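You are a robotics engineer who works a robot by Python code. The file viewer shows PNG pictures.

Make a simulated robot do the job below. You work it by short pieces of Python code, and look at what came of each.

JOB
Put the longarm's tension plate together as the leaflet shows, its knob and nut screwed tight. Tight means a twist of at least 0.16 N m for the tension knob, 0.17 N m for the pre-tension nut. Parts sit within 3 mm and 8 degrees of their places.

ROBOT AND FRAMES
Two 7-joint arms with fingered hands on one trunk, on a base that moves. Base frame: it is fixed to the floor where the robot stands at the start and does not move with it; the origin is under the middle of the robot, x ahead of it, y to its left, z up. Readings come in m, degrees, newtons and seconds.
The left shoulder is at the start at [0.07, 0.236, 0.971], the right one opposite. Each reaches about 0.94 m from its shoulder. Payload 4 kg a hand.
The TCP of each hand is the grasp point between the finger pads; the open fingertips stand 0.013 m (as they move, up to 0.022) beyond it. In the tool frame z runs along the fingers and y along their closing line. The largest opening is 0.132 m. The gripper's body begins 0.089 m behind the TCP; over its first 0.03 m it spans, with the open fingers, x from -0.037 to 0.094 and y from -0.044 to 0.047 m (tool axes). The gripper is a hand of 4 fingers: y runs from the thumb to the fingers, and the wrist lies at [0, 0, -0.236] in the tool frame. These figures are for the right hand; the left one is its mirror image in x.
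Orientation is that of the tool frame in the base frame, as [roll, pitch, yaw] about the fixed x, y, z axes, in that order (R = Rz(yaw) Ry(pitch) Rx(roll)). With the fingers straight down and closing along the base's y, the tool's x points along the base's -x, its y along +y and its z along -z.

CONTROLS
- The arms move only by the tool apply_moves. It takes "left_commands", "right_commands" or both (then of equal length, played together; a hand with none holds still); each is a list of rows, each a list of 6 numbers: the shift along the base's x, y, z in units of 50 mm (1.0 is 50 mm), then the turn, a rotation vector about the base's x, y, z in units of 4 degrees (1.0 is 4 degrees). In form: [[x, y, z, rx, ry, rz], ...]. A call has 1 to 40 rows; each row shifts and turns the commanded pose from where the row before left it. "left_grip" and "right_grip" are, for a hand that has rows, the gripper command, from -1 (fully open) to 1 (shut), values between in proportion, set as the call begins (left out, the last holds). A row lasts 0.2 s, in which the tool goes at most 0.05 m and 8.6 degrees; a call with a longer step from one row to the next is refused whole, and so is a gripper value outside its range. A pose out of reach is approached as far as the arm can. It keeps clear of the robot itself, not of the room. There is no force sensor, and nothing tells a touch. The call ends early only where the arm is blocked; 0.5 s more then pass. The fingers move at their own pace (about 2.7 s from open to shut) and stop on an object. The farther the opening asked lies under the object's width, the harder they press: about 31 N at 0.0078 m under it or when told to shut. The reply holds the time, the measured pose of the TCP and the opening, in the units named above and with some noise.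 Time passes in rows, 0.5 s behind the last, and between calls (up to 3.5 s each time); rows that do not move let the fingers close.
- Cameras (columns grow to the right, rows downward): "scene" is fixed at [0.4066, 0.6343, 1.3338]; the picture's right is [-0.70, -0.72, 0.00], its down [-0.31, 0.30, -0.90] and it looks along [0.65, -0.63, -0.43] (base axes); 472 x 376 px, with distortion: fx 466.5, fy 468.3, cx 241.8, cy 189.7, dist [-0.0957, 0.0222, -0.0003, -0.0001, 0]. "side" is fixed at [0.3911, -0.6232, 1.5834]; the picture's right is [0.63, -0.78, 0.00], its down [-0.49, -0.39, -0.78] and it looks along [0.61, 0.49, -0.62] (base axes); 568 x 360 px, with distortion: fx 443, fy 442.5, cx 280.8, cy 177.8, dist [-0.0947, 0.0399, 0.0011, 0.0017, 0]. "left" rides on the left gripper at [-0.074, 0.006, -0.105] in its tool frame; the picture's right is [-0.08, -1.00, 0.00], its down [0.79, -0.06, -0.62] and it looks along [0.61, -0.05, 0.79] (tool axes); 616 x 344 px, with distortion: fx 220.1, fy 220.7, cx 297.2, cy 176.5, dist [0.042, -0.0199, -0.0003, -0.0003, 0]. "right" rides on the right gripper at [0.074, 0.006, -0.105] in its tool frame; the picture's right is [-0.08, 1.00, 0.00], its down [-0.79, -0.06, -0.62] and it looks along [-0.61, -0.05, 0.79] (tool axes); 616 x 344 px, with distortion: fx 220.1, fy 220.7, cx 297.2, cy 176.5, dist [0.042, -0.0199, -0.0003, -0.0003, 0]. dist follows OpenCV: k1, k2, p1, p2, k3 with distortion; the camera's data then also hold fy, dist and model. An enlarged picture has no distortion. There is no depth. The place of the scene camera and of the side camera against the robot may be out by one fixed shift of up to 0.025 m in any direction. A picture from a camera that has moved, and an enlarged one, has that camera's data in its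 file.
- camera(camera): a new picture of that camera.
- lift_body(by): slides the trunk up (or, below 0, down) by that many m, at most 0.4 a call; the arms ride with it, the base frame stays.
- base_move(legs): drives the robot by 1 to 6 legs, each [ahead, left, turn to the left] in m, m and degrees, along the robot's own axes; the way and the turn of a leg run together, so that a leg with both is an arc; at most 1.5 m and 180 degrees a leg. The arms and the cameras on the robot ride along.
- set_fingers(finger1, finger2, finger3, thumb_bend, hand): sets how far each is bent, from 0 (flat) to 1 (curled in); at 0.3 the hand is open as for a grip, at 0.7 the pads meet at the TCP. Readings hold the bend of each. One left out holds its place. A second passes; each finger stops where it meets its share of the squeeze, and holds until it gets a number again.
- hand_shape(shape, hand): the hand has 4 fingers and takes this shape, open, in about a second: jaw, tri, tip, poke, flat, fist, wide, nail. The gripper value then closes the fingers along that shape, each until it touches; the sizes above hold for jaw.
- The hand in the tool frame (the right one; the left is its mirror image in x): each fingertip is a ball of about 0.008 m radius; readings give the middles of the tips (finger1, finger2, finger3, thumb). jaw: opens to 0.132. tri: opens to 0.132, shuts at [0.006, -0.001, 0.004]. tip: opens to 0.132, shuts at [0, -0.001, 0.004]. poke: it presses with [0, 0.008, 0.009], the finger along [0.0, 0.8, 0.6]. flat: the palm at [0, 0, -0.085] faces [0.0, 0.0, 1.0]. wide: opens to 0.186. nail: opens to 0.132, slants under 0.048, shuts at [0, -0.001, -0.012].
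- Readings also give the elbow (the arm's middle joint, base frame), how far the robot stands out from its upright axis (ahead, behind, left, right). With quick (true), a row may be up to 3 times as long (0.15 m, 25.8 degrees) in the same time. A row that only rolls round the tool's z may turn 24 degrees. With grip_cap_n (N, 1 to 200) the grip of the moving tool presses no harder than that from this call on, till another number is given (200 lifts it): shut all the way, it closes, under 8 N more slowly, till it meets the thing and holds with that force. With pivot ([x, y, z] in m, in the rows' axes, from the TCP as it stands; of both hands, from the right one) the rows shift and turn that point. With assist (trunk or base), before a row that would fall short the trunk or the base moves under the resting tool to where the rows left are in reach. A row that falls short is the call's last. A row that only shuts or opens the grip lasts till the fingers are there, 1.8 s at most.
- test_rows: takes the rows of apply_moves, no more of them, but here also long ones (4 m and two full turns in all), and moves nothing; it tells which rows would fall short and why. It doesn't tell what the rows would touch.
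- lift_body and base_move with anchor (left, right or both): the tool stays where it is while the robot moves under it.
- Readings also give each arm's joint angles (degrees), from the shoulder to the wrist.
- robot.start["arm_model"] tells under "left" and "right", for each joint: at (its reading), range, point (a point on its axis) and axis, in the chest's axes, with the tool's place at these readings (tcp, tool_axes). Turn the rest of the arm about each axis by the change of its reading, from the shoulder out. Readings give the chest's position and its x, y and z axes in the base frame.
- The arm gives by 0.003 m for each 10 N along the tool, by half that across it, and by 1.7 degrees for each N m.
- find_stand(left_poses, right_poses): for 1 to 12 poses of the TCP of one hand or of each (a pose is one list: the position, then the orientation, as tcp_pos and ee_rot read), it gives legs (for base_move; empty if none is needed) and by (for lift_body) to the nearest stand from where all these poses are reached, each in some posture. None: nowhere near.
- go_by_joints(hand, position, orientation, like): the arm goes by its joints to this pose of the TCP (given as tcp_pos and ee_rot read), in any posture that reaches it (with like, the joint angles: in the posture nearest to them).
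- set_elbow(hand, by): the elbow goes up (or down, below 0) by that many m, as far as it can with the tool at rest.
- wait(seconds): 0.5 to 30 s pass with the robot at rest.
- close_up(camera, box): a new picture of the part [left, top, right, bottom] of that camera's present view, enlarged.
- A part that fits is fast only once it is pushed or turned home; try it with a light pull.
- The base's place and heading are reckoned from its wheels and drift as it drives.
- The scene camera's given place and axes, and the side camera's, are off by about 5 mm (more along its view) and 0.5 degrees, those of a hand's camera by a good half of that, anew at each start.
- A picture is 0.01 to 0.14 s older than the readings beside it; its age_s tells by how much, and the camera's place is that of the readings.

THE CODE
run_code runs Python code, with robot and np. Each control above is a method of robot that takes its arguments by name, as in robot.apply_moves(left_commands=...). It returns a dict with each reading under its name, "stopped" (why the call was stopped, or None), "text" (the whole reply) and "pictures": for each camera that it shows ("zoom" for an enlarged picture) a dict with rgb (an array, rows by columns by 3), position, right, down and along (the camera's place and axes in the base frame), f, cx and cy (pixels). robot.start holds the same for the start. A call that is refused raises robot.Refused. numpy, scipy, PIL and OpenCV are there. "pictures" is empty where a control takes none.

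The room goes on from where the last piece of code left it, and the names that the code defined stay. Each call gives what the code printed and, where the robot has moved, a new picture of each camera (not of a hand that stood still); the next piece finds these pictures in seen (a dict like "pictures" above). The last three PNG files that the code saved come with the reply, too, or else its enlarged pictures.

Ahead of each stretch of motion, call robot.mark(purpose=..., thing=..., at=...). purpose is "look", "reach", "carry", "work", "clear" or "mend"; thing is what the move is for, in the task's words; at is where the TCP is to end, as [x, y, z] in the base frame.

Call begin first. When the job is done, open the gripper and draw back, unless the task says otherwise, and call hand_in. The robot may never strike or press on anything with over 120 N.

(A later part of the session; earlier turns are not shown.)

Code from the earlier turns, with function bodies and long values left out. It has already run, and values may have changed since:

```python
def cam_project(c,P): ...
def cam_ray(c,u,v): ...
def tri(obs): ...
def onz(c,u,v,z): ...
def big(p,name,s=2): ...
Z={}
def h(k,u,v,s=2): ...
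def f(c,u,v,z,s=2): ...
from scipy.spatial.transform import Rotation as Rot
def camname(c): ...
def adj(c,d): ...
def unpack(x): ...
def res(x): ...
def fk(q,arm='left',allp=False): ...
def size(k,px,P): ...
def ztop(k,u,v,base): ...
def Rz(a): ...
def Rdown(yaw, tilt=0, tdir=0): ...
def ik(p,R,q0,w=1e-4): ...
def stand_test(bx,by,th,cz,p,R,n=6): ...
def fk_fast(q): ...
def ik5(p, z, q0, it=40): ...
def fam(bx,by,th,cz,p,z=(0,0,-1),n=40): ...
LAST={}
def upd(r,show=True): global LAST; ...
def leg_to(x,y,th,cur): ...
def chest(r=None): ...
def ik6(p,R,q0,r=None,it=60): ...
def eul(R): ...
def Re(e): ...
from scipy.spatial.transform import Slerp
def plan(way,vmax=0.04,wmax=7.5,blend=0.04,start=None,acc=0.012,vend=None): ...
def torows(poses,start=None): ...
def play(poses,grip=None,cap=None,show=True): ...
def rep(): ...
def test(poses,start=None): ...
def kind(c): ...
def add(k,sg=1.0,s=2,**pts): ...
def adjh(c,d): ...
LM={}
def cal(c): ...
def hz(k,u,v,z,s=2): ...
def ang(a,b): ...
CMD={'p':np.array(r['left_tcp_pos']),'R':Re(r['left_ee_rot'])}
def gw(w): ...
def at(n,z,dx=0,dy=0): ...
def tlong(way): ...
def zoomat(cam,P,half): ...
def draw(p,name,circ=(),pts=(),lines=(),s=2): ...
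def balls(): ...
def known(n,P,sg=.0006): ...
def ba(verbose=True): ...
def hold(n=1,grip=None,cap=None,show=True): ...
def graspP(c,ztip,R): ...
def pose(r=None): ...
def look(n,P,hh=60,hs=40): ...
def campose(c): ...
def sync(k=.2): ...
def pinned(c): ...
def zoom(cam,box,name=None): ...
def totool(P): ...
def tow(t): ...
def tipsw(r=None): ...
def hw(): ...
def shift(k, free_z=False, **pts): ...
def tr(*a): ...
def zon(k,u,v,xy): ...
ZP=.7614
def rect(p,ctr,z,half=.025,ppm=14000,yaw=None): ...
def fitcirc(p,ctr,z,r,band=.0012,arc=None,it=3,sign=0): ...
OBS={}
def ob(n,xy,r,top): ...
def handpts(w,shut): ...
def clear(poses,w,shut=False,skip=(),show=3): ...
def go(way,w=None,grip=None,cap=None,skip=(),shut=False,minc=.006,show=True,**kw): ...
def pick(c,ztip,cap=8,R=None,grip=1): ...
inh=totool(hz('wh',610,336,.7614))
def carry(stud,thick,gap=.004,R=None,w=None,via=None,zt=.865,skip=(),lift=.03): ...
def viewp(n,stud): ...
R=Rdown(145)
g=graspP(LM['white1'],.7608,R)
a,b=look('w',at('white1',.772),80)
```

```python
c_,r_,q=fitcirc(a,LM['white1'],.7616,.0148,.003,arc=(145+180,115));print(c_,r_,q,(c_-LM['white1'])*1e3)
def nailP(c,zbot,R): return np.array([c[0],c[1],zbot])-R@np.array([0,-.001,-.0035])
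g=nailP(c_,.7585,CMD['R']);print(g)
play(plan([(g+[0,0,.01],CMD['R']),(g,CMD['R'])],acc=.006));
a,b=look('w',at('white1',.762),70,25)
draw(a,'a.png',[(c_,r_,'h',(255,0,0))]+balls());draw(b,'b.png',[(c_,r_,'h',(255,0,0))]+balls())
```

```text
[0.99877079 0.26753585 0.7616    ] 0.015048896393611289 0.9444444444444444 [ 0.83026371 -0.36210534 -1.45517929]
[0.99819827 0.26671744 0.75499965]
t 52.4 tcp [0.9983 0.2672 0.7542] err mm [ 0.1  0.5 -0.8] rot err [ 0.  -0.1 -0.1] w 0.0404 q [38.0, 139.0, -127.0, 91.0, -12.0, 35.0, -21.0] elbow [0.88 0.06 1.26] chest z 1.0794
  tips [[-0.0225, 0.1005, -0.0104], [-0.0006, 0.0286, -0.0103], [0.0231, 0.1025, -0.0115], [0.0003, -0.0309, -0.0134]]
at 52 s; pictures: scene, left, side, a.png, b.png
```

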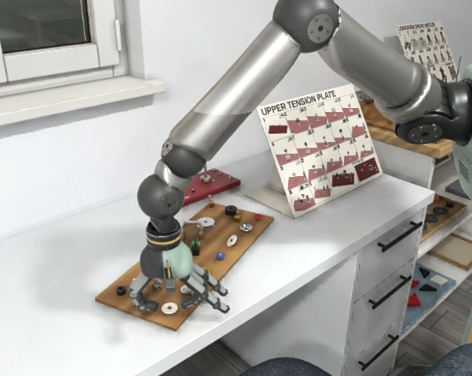

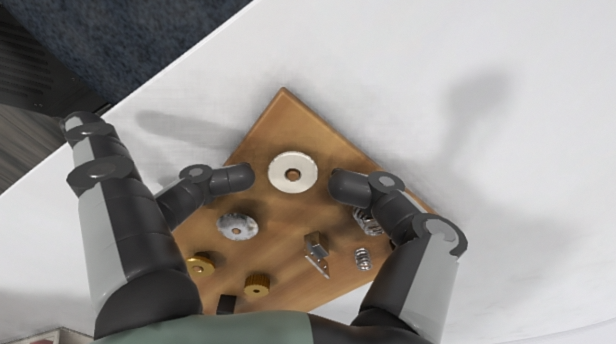

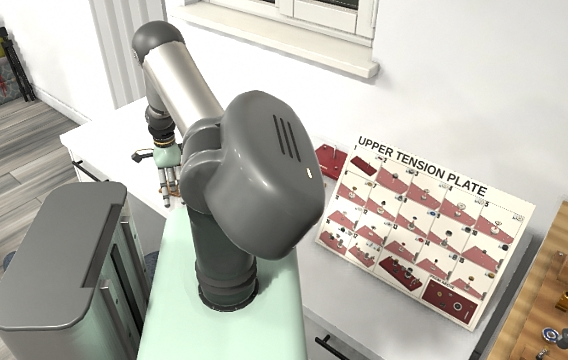

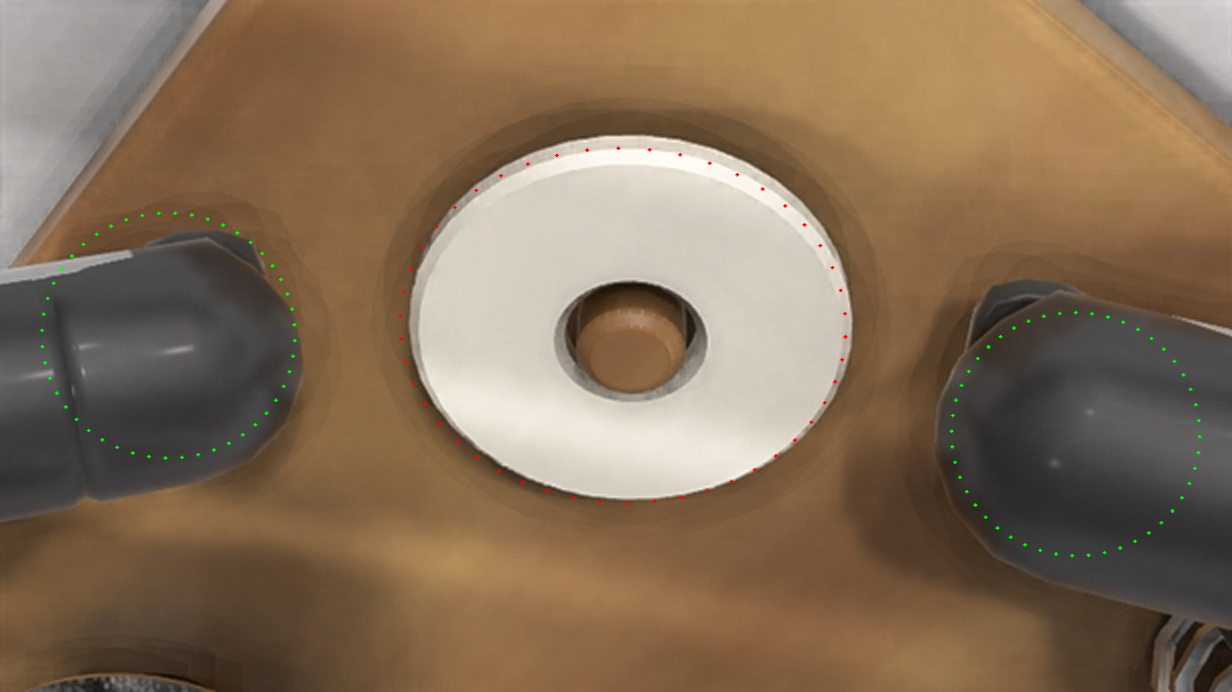

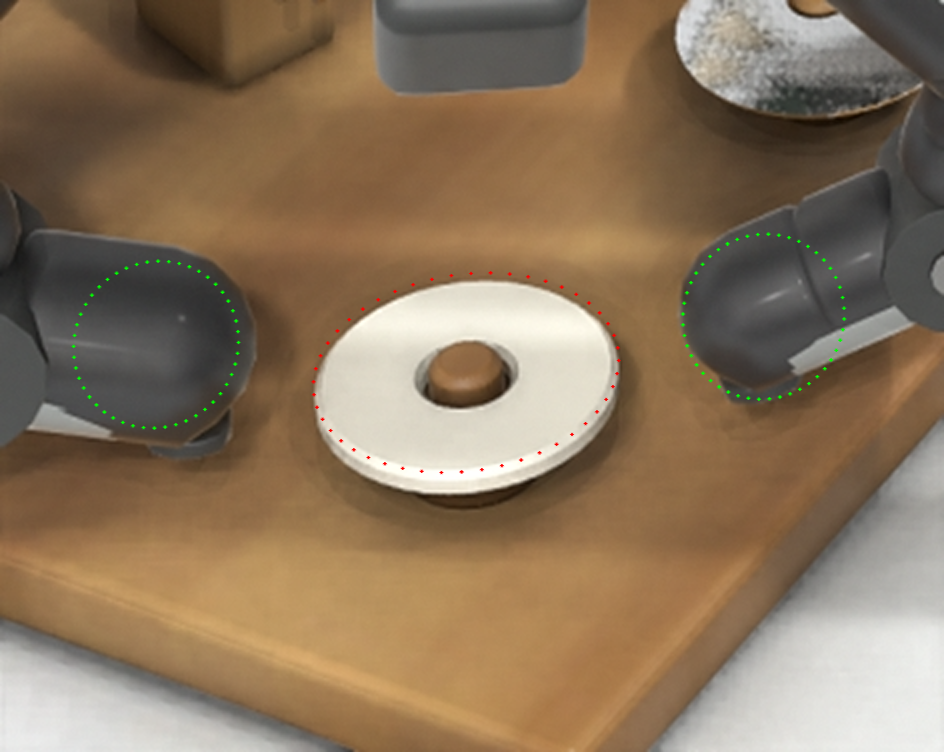

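```python
play([(CMD['p']-[0,0,.0007],CMD['R'])]+[(CMD['p']-[0,0,.0007],CMD['R'])]*5,grip=gw(.018),cap=5)
a,b=look('w',at('white1',.762),70,25)
draw(a,'a.png',[(c_,r_,'h',(255,0,0))]+balls());draw(b,'b.png',[(c_,r_,'h',(255,0,0))]+balls())
```

```text
t 54.8 tcp [0.9978 0.2671 0.754 ] err mm [-0.4  0.4 -0.3] rot err [ 0.1 -0.2 -0.1] w 0.0208 q [38.0, 139.0, -127.0, 91.0, -12.0, 35.0, -21.0] elbow [0.88 0.06 1.26] chest z 1.0794
  tips [[-0.0223, 0.0829, 0.0014], [0.0005, 0.0163, -0.0109], [0.0233, 0.0837, 0.001], [0.0002, -0.0219, -0.0117]]
at 55 s; pictures: scene, left, side, a.png, b.png
```

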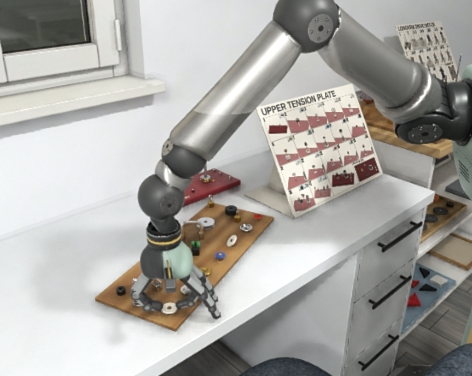

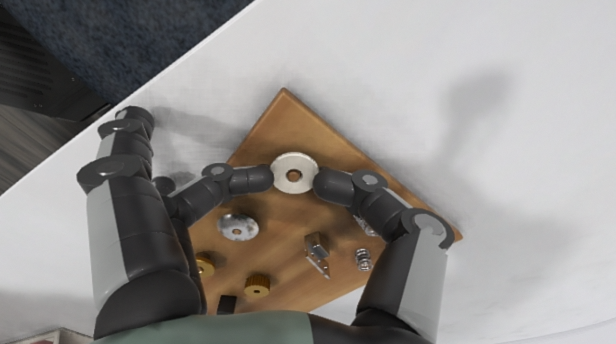

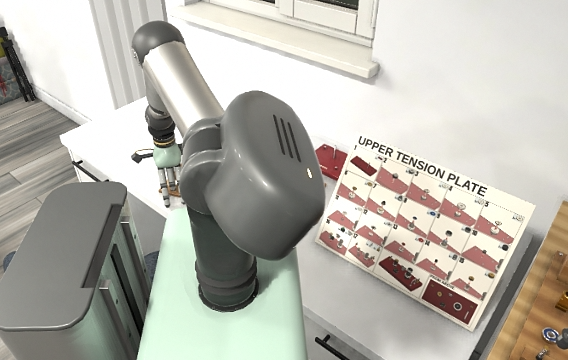

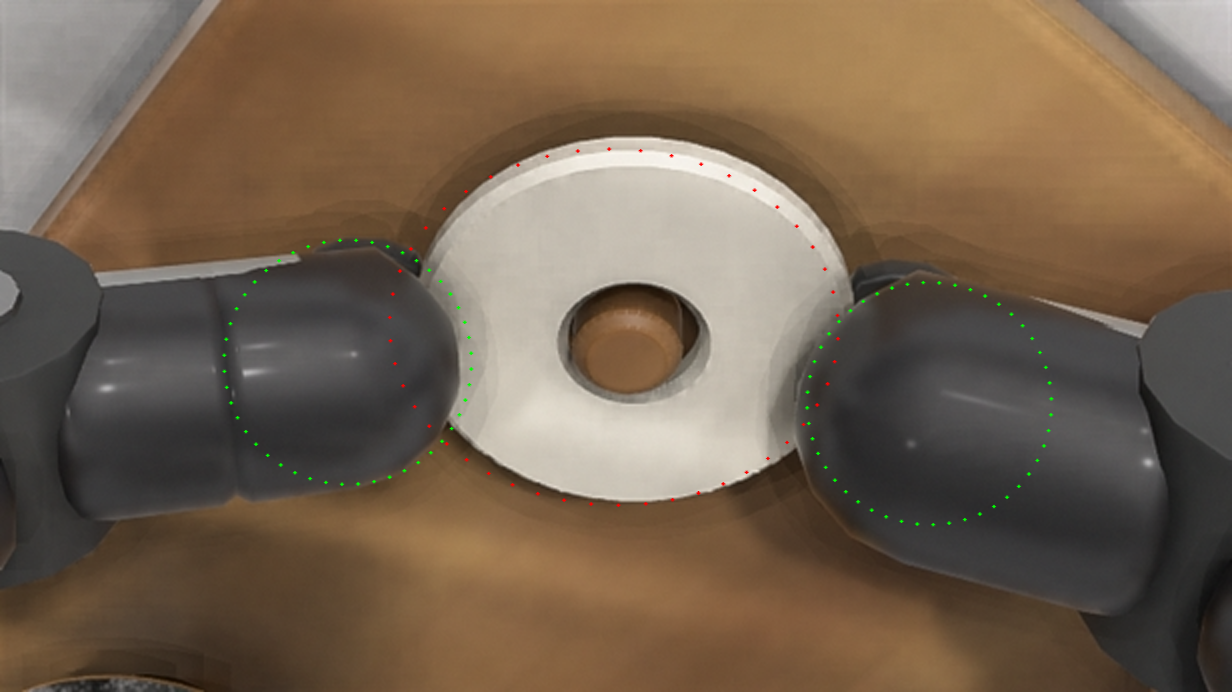

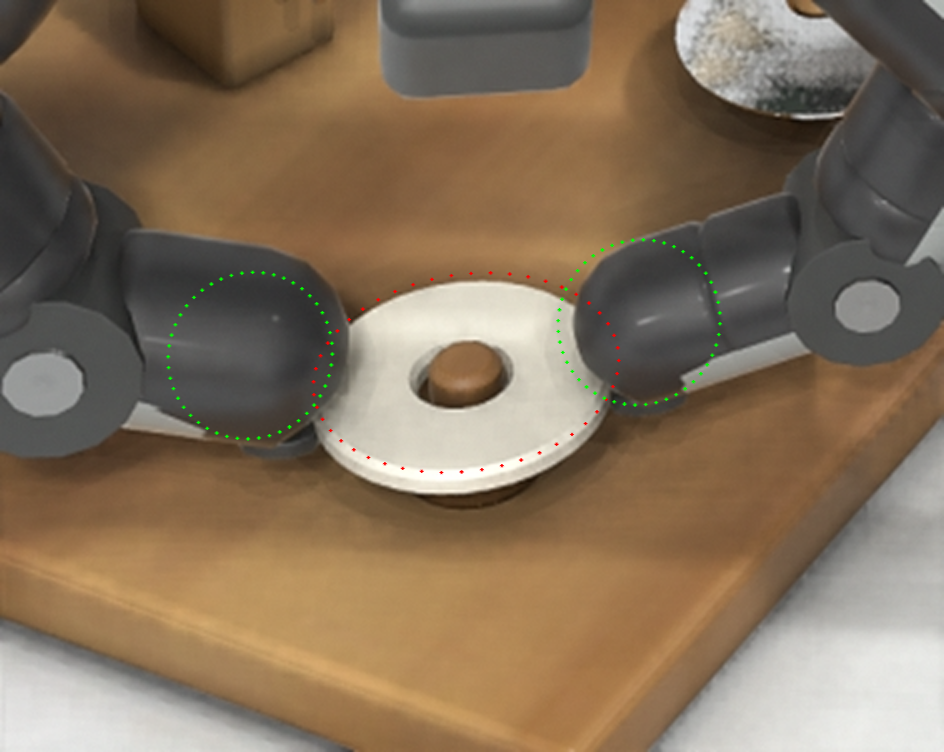

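```python
robot.mark(purpose='carry',thing='white felt washer',at=[1.387,-.143,.772])
inh=totool(hz('wh',634,343,.7612));print(inh)
play(plan([(CMD['p']+[0,0,.02],CMD['R'])],acc=.003,vmax=.007));
a,b=look('w',hw(),70,25)
draw(a,'a.png',[(hw(),.015,'h',(255,0,0))]+balls());draw(b,'b.png',[(hw(),.015,'h',(255,0,0))]+balls())
```

```text
[ 0.0005121  -0.0024041  -0.00689942]
t 56.3 tcp [0.9991 0.2681 0.7748] err mm [0.9 1.4 0.5] rot err [ 0.1 -0.2 -0.1] w 0.0202 q [36.0, 140.0, -125.0, 92.0, -13.0, 37.0, -21.0] elbow [0.88 0.05 1.27] chest z 1.0794
  tips [[-0.023, 0.0831, 0.0028], [-0.0011, 0.0166, -0.0097], [0.0233, 0.0837, 0.001], [0.0002, -0.0219, -0.0117]]
at 56 s; pictures: scene, left, side, a.png, b.png
```

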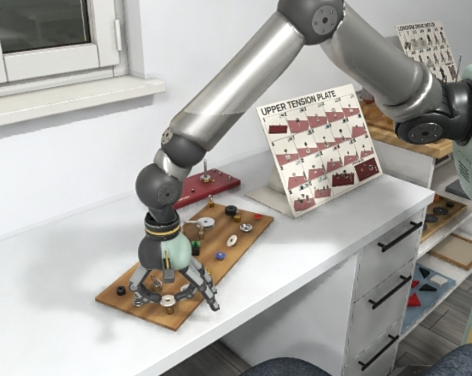

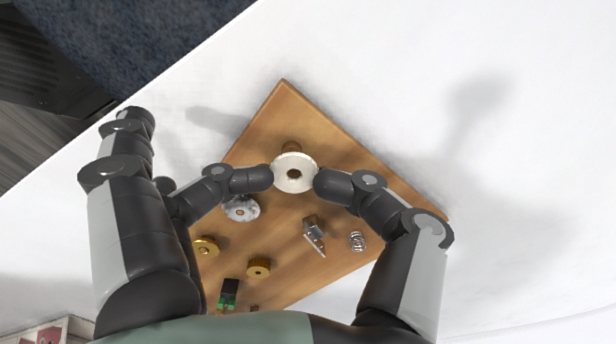

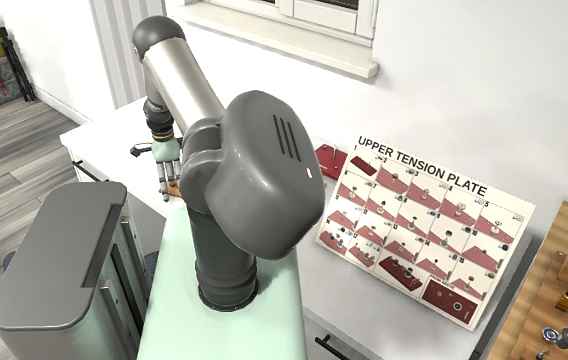

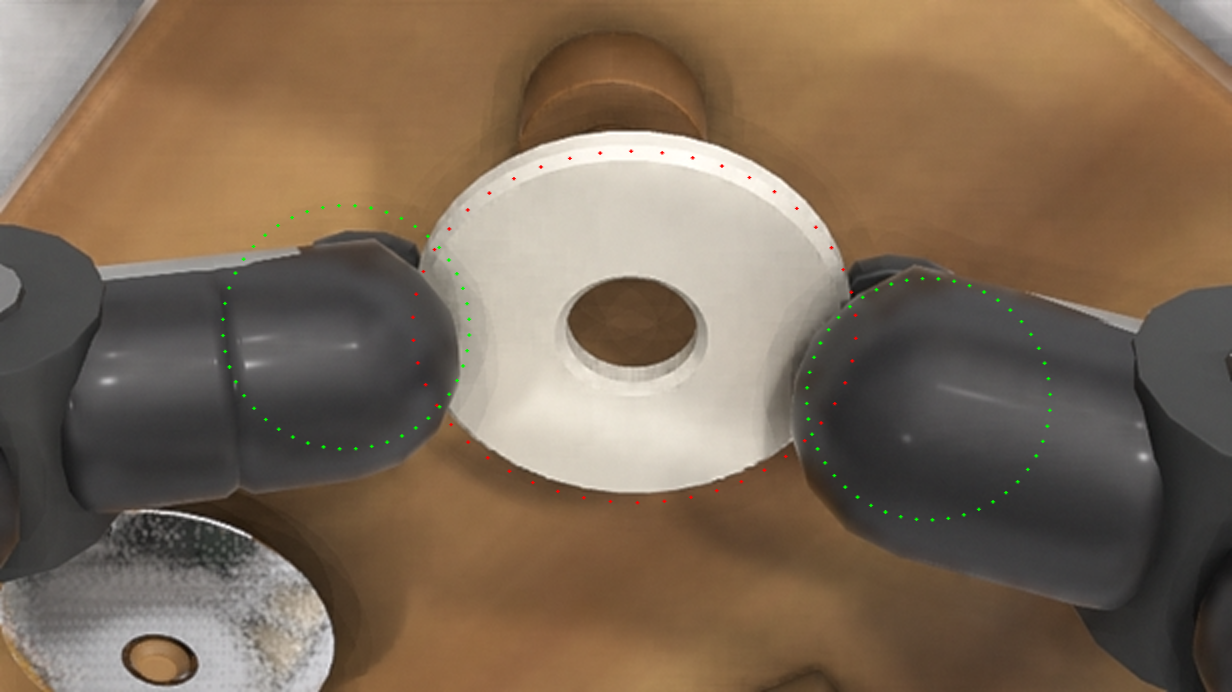

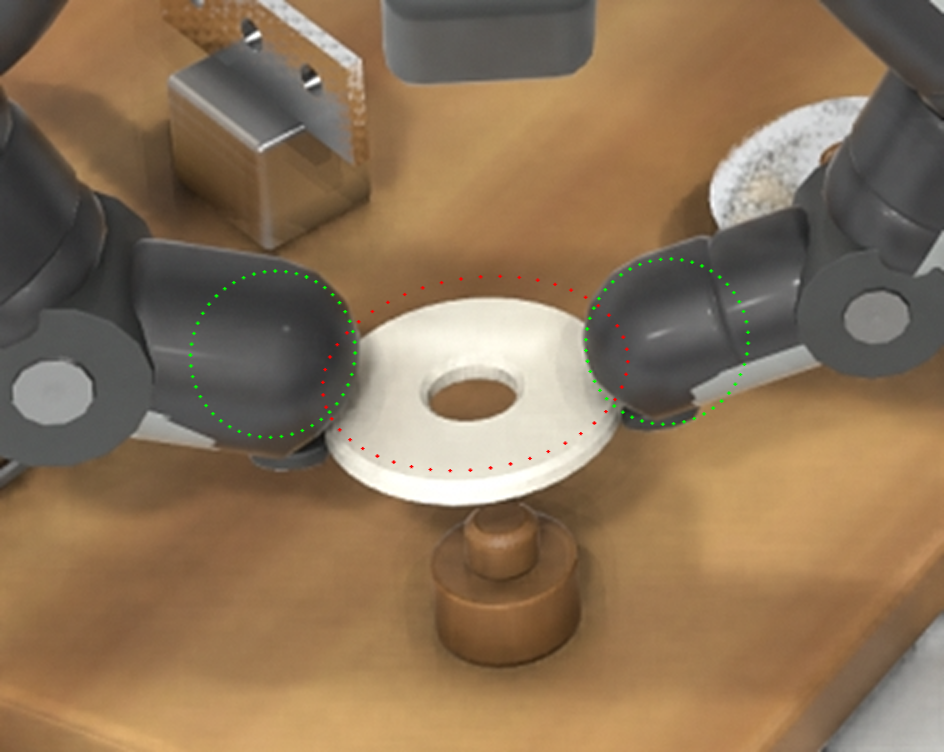

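```python
def handpts(w,shut):
    d=(w-.026)/2;iy,iz=(.078,.004) if shut else (.099,-.009);out=[]
    def chain(ps,rs,nm):
        ps=np.array(ps)
        for i in range(len(ps)-1):
            for t in np.linspace(0,1,4):out.append((ps[i]*(1-t)+ps[i+1]*t,rs[i]*(1-t)+rs[i+1]*t,nm))
    if LAST['left_shape']=='nail':
        chain([(0,.020+d,-.0105),(0,.041+d,-.013),(0,.055+.6*d,-.039),(0,.033,-.085)],[.008,.009,.012,.012],'f2')
        chain([(0,-.024-d,-.012),(0,-.045-d,-.012),(0,-.058-.6*d,-.038),(0,-.035,-.085)],[.0092,.0095,.014,.014],'th')
    else:
        chain([(0,.020+d,.005),(0,.036+.85*d,-.010),(0,.046+.5*d,-.037),(0,.033,-.085)],[.0085,.011,.012,.012],'f2')
        chain([(0,-.022-d,.004),(0,-.029-.85*d,-.012),(0,-.047-.5*d,-.035),(0,-.035,-.085)],[.0095,.012,.014,.014],'th')
    for x in(-.023,.023):chain([(x,iy,iz),(x,iy-.006,iz-.018),(x,.033+(iy-.033)*.65,iz-.043),(x,.033,-.085)],[.0085,.011,.012,.012],'idle')
    chain([(0,0,-.13),(0,0,-.236)],[.05,.05],'body');chain([(-.05,0,-.12),(-.076,0,-.11)],[.025,.022],'cam')
    return np.array([o[0] for o in out]),np.array([o[1] for o in out]),[o[2] for o in out]
def inhand(k,u,v,zt): return totool(hz(k,u,v,CMD['p'][2]-zt))
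inh=inhand('wh',631,336,-.0058);print(inh)
del OBS['white1']
carry('long',.003,via=(1.25,0.0),zt=.855)
viewp('x','long')
```

```text
[ 0.00113578 -0.00222565 -0.00579903]
rows 20 clear [('cone', 28.1, 'th'), ('dome', 30.3, 'idle'), ('leaflet', 43.4, 'idle')]
t 60.7 tcp [ 1.3845 -0.1432  0.8308] err mm [-0.3  1.   0.3] rot err [-0.1 -0.   0. ] w 0.02 q [-25.0, 130.0, -30.0, 77.0, -34.0, 46.0, 24.0] elbow [ 1.09 -0.13  1.26] chest z 1.0812
  tips [[-0.023, 0.0831, 0.0028], [0.0001, 0.0175, -0.0113], [0.0233, 0.0837, 0.001], [0.0002, -0.0219, -0.0117]]
at 61 s; pictures: scene, left, side, a.png, b.png
```

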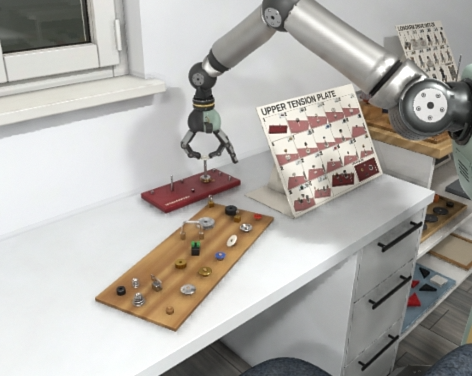

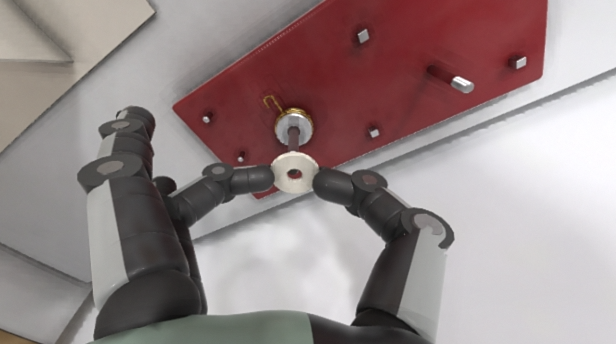

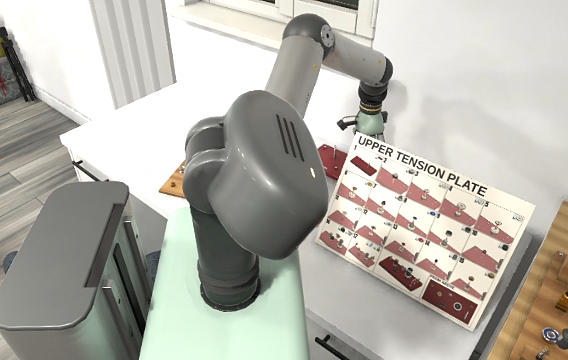

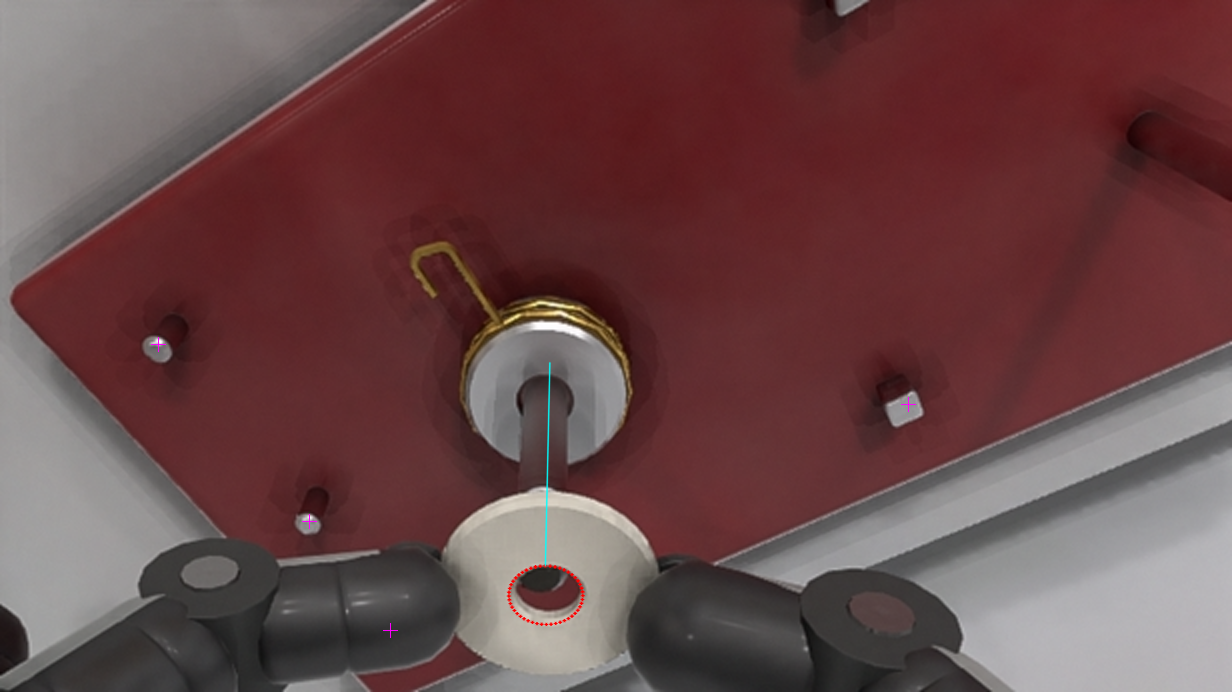

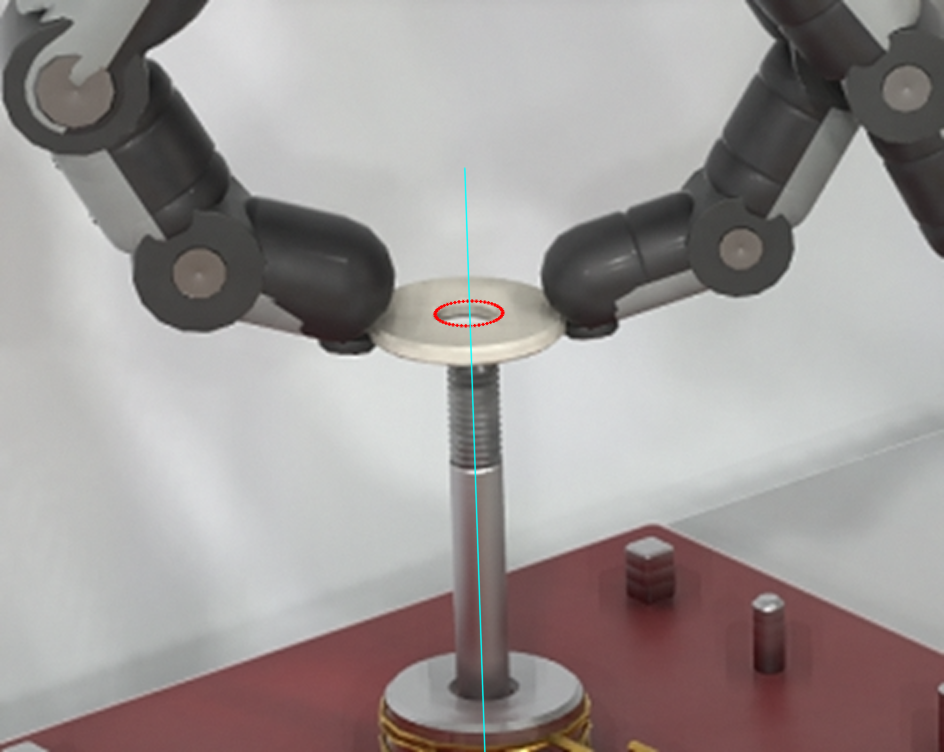

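```python
STK={'long':.7754,'short':ZP}
def offset(k,hole,stud,**pts):
    global inh
    s=shift(k,**pts)
    inh=inhand(k,*hole,inh[2]);o=hw()-LM[stud]-s;print('inh',inh.round(4),'hole-stud mm',(o*1e3).round(2));return o,s
def insert(o,ztop,vmax=.014):
    p0=CMD['p'].copy();p1=p0-[o[0],o[1],.001];p2=p1.copy();p2[2]=ztop+inh[2]
    play(plan([(p1,CMD['R']),(p2,CMD['R'])],acc=.003,vmax=vmax,blend=.001))
def views(stud,hs=24):
    Z['vh']=zoomat('left',hw(),70);draw(Z['vh'],'a.png',[(hw(),.005,'h',(255,0,0))])
    Z['vs']=zoomat('scene',hw(),hs);draw(Z['vs'],'b.png',[(hw(),.005,'h',(255,0,0))],pts=[at(stud,STK[stud])])
LM['top']=at('long',.7754)
o,s=offset('xh',(548,594),'long',q2=(157,349),q1=(308,523),pM=(905,409),top=(546,400))
insert(o,STK['long']+.003+s[2])
views('long')
```

```text
shift mm [ 0.63 -0.88 -0.13] rms 0.78
inh [ 0.0009 -0.0026 -0.0058] hole-stud mm [-0.7   1.52  7.19]
t 62.9 tcp [ 1.3848 -0.1457  0.7736] err mm [-0.6 -0.2  1.1] rot err [-0.2 -0.1  0. ] w 0.0201 q [-32.0, 125.0, -26.0, 76.0, -32.0, 41.0, 26.0] elbow [ 1.11 -0.13  1.23] chest z 1.0812
  tips [[-0.023, 0.0831, 0.0028], [0.0001, 0.0175, -0.0113], [0.0233, 0.0837, 0.001], [0.0002, -0.0219, -0.0117]]
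at 63 s; pictures: scene, left, side, a.png, b.png
```

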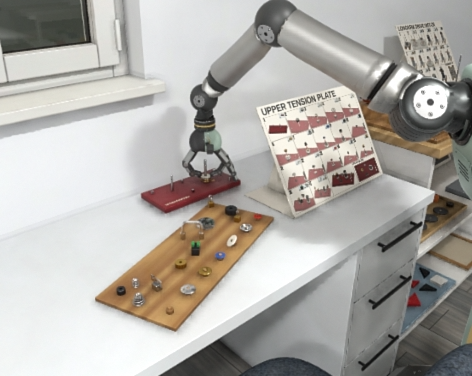

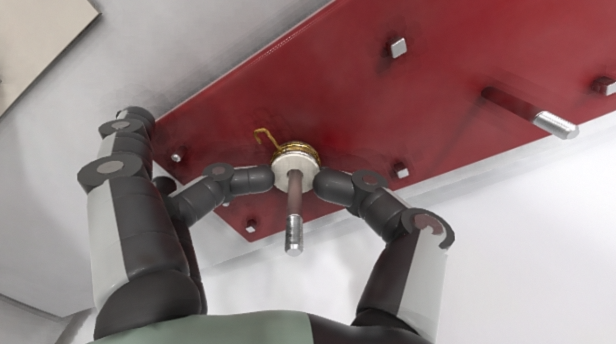

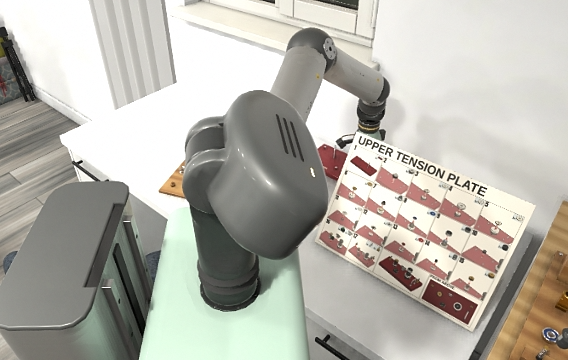

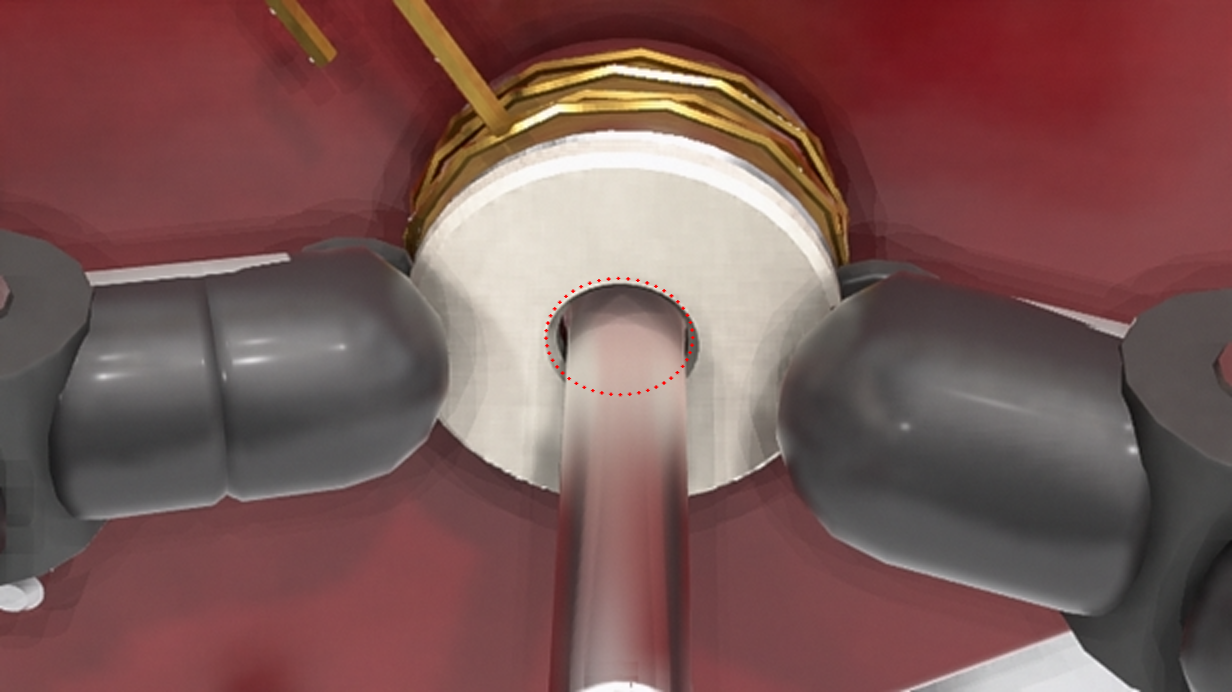

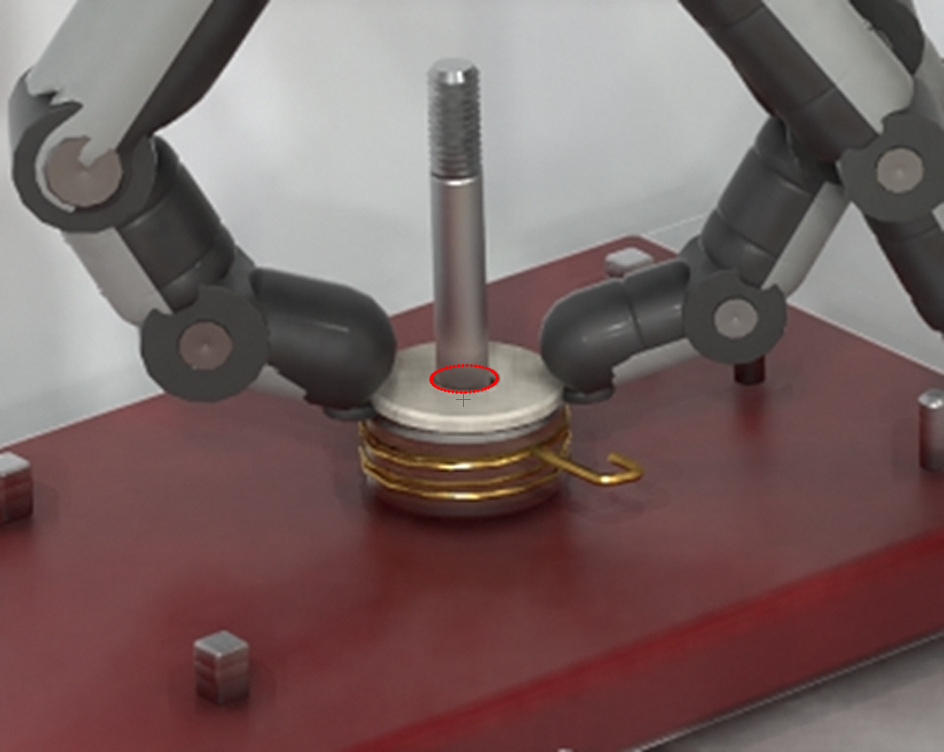

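```python
_hp=handpts
def handpts(w,shut):
    if LAST['left_shape']!='jaw':return _hp(w,shut)
    d=(w-.026)/2;out=[]
    def chain(ps,rs,nm):
        ps=np.array(ps)
        for i in range(len(ps)-1):
            for t in np.linspace(0,1,4):out.append((ps[i]*(1-t)+ps[i+1]*t,rs[i]*(1-t)+rs[i+1]*t,nm))
    for x in(-.023,0,.023):chain([(x,.020+d,.005),(x,.036+.75*d,-.010),(x,.046+.4*d,-.037),(x,.033,-.085)],[.0085,.011,.012,.012],'f')
    chain([(0,-.022-d,.004),(0,-.029-.85*d,-.012),(0,-.047-.5*d,-.035),(0,-.035,-.085)],[.0095,.012,.014,.014],'th')
    chain([(0,0,-.13),(0,0,-.236)],[.05,.05],'body');chain([(-.05,0,-.12),(-.076,0,-.11)],[.025,.022],'cam')
    return np.array([o[0] for o in out]),np.array([o[1] for o in out]),[o[2] for o in out]
ZB=.7505;STK['long']=.7784;ob('Lstack',LM['long'],.0155,STK['long'])
def shape(s): upd(robot.hand_shape(shape=s,hand='left'),False)
robot.mark(purpose='clear',thing='white felt washer',at=(CMD['p']+[0,0,.05]).tolist())
hold(1,grip=gw(.04),show=False)
play(plan([(CMD['p']+[0,0,.05],CMD['R'])]),show=False)
R=Rdown(145);g=graspP(LM['wheel'],.759,R)
robot.mark(purpose='reach',thing='tension wheel',at=g.tolist())
shape('jaw')
go([(np.array([1.30,-.05,.845]),R),(g+[0,0,.06],R),(g+[0,0,.025],R)],w=.07,grip=gw(.058),skip=('Lstack','wheel'),blend=.04,vmax=.03);sync()
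print(clear([(g,R)],.058,skip=['wheel']))
a,b=look('w',at('wheel',.762),80)
c_,r_,q=fitcirc(a,LM['wheel'],.7614,.0215,.003,arc=(145+180,100));print(c_,r_,q,(c_-LM['wheel'])*1e3)
draw(a,'a.png',[(c_,r_,'h',(255,0,0))]+balls());draw(b,'b.png',[(c_,r_,'h',(255,0,0))]+balls())
```

```text
rows 12 clear [('eye2', 11.7, 'f'), ('knob', 15.9, 'f'), ('long', 26.4, 'f')]
t 69.8 tcp [1.2003 0.0091 0.7883] err mm [-1.  -1.   0.3] rot err [-0.2 -0.1 -0. ] w 0.0579 q [12.0, 135.0, -74.0, 108.0, -25.0, 28.0, 12.0] elbow [ 0.98 -0.03  1.3 ] chest z 1.0804
  tips [[-0.023, 0.0373, 0.0057], [0.0006, 0.0372, 0.005], [0.0225, 0.0371, 0.0048], [0.0, -0.0389, 0.0041]]
[('knob', 5.3, 'f'), ('eye2', 9.7, 'f'), ('cup', 25.7, 'f')]
[1.20383641 0.0101804  0.7614    ] 0.021990509127451884 1.0 [ 1.97788248 -0.69281084  0.21062773]
at 70 s; pictures: scene, left, side, a.png, b.png
```

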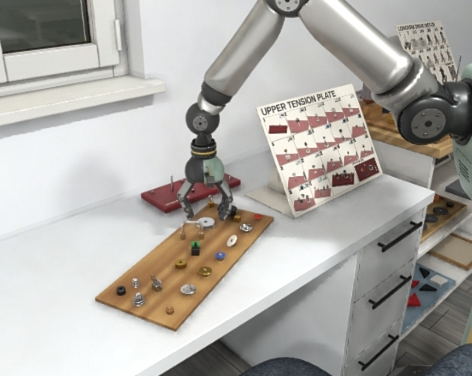

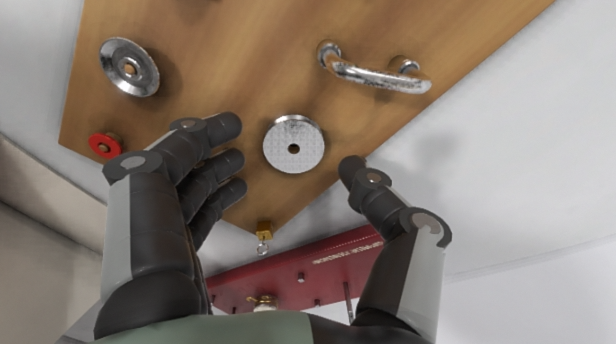

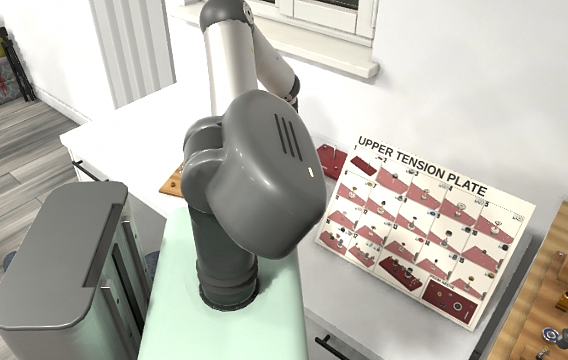

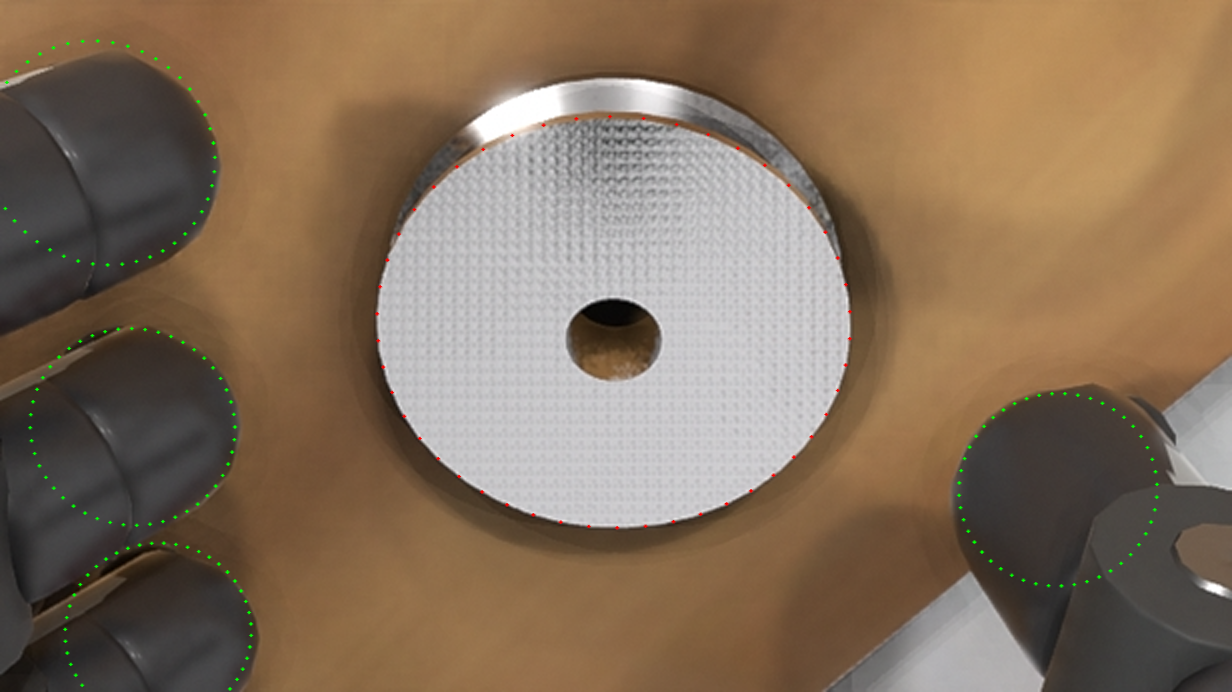

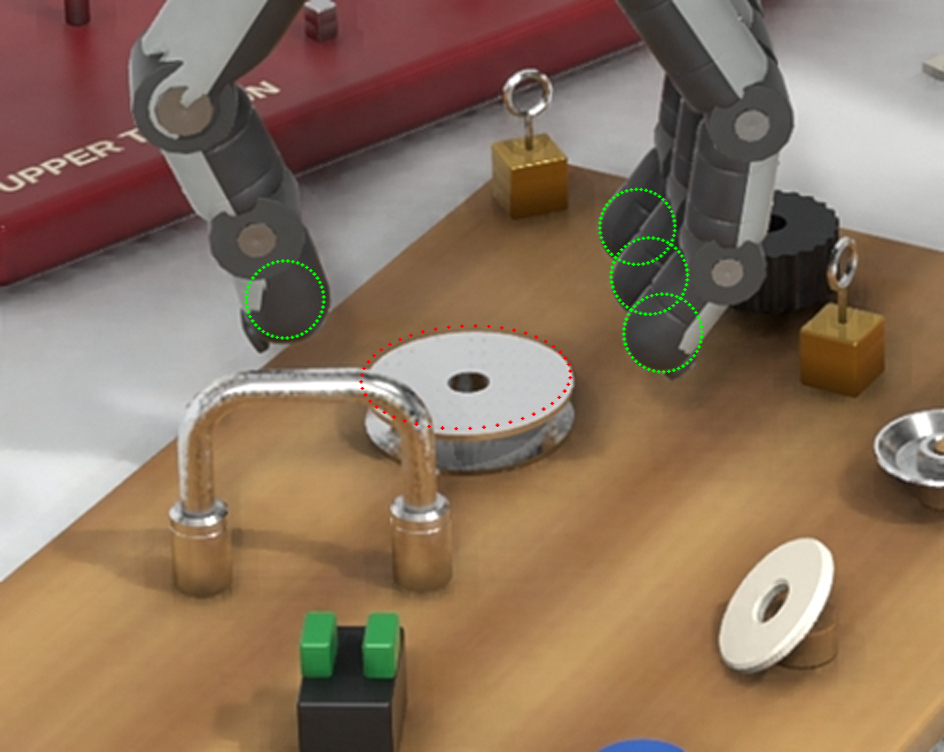

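```python
for y in (125,130,135,140,145):print(y,clear([(graspP(c_,.7595,Rdown(y)),Rdown(y))],.058,skip=['wheel']))
R=Rdown(135);g=graspP(c_,.7595,R)
play(plan([(g+[0,0,.012],R),(g,R)],acc=.006))
hold(7,grip=gw(.030),cap=10)
a,b=look('w',at('wheel',.762),80,25)
draw(a,'a.png',[(c_,r_,'h',(255,0,0))]+balls());draw(b,'b.png',[(c_,r_,'h',(255,0,0))]+balls())
```

```text
125 [('eye2', 4.9, 'f'), ('knob', 16.9, 'f'), ('cup', 32.6, 'f')]
130 [('eye2', 5.6, 'f'), ('knob', 12.9, 'f'), ('cup', 30.4, 'f')]
135 [('eye2', 7.4, 'f'), ('knob', 9.4, 'f'), ('cup', 28.5, 'f')]
140 [('knob', 6.5, 'f'), ('eye2', 10.3, 'f'), ('cup', 27.5, 'f')]
145 [('knob', 4.4, 'f'), ('eye2', 9.9, 'f'), ('cup', 27.2, 'f')]
t 71.5 tcp [1.2034 0.0095 0.764 ] err mm [0.3 0.  0.5] rot err [-0.   0.1  0. ] w 0.0579 q [9.0, 132.0, -75.0, 107.0, -23.0, 26.0, 4.0] elbow [ 1.   -0.02  1.29] chest z 1.0805
  tips [[-0.023, 0.0373, 0.0057], [0.0006, 0.0372, 0.005], [0.0225, 0.0371, 0.0048], [0.0, -0.0389, 0.0041]]
t 73.3 tcp [1.2034 0.0094 0.7638] err mm [ 0.3 -0.1  0.3] rot err [-0.1  0.2  0.1] w 0.036 q [9.0, 132.0, -75.0, 107.0, -23.0, 26.0, 4.0] elbow [ 1.   -0.02  1.29] chest z 1.0804
  tips [[-0.0234, 0.0207, 0.0045], [0.0001, 0.0293, 0.0044], [0.0227, 0.021, 0.0038], [0.0, -0.0278, 0.0025]]
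at 73 s; pictures: scene, left, side, a.png, b.png
```

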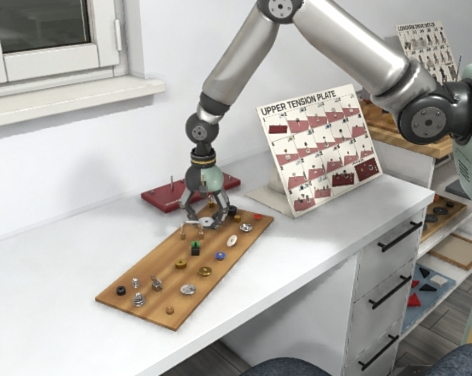

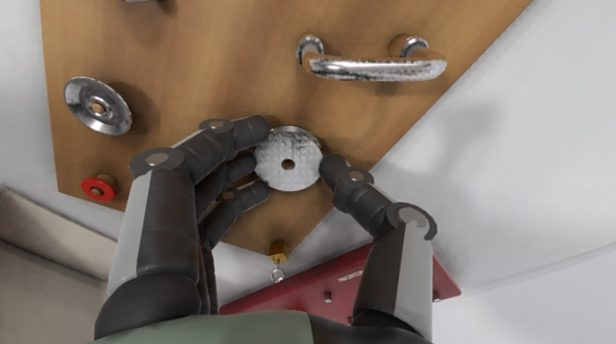

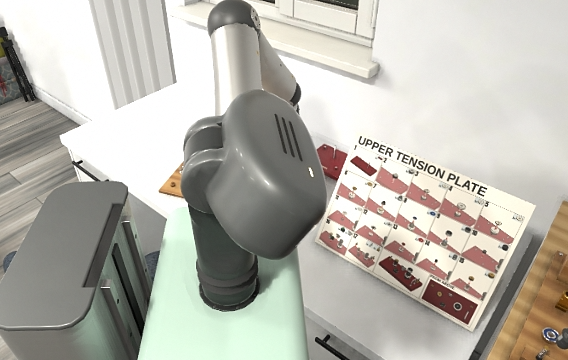

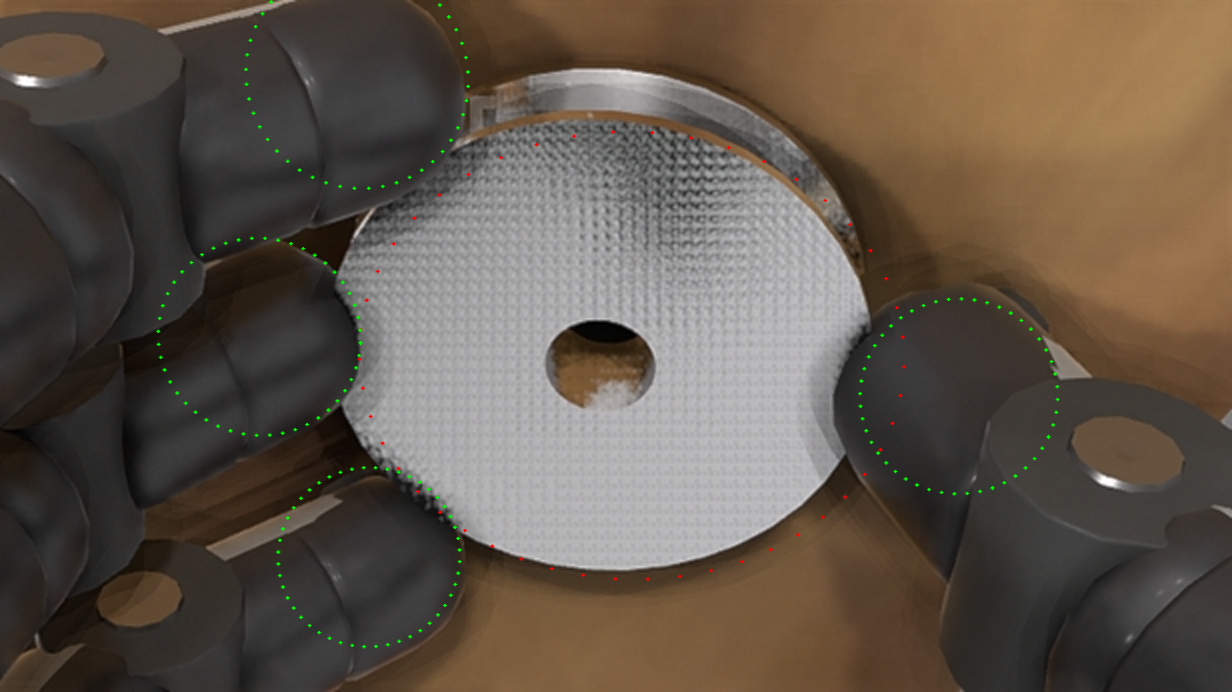

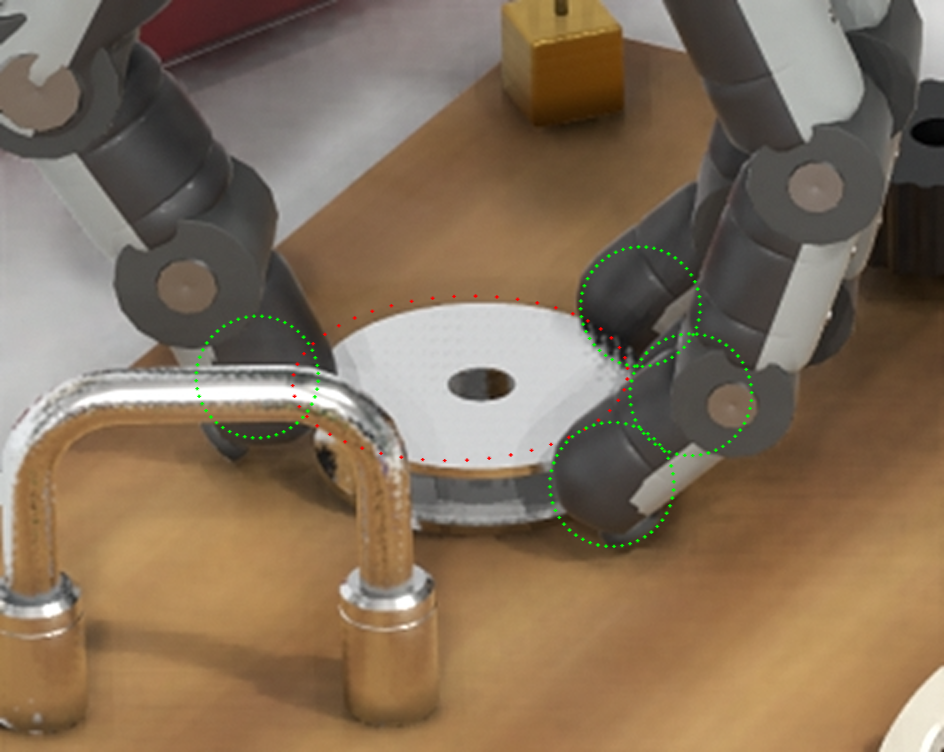

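```python
robot.mark(purpose='carry',thing='tension wheel',at=[1.387,-.143,.793])
inh=totool(hz('wh',600,365,.761));print(inh)
play(plan([(CMD['p']+[0,0,.012],CMD['R'])],acc=.002,vmax=.005));
a,b=look('w',hw(),80,25)
draw(a,'a.png',[(hw(),.022,'h',(255,0,0))]+balls());draw(b,'b.png',[(hw(),.022,'h',(255,0,0))]+balls())
```

```text
[-0.00069389  0.00162154  0.0025    ]
t 74.5 tcp [1.2017 0.0086 0.7757] err mm [-1.4 -0.9  0.2] rot err [-0.   0.1  0. ] w 0.0348 q [10.0, 134.0, -74.0, 107.0, -23.0, 27.0, 4.0] elbow [ 0.99 -0.03  1.3 ] chest z 1.0804
  tips [[-0.0234, 0.0207, 0.0045], [0.0007, 0.0302, 0.0064], [0.0227, 0.021, 0.0038], [0.0, -0.0262, 0.0028]]
at 75 s; pictures: scene, left, side, a.png, b.png
```

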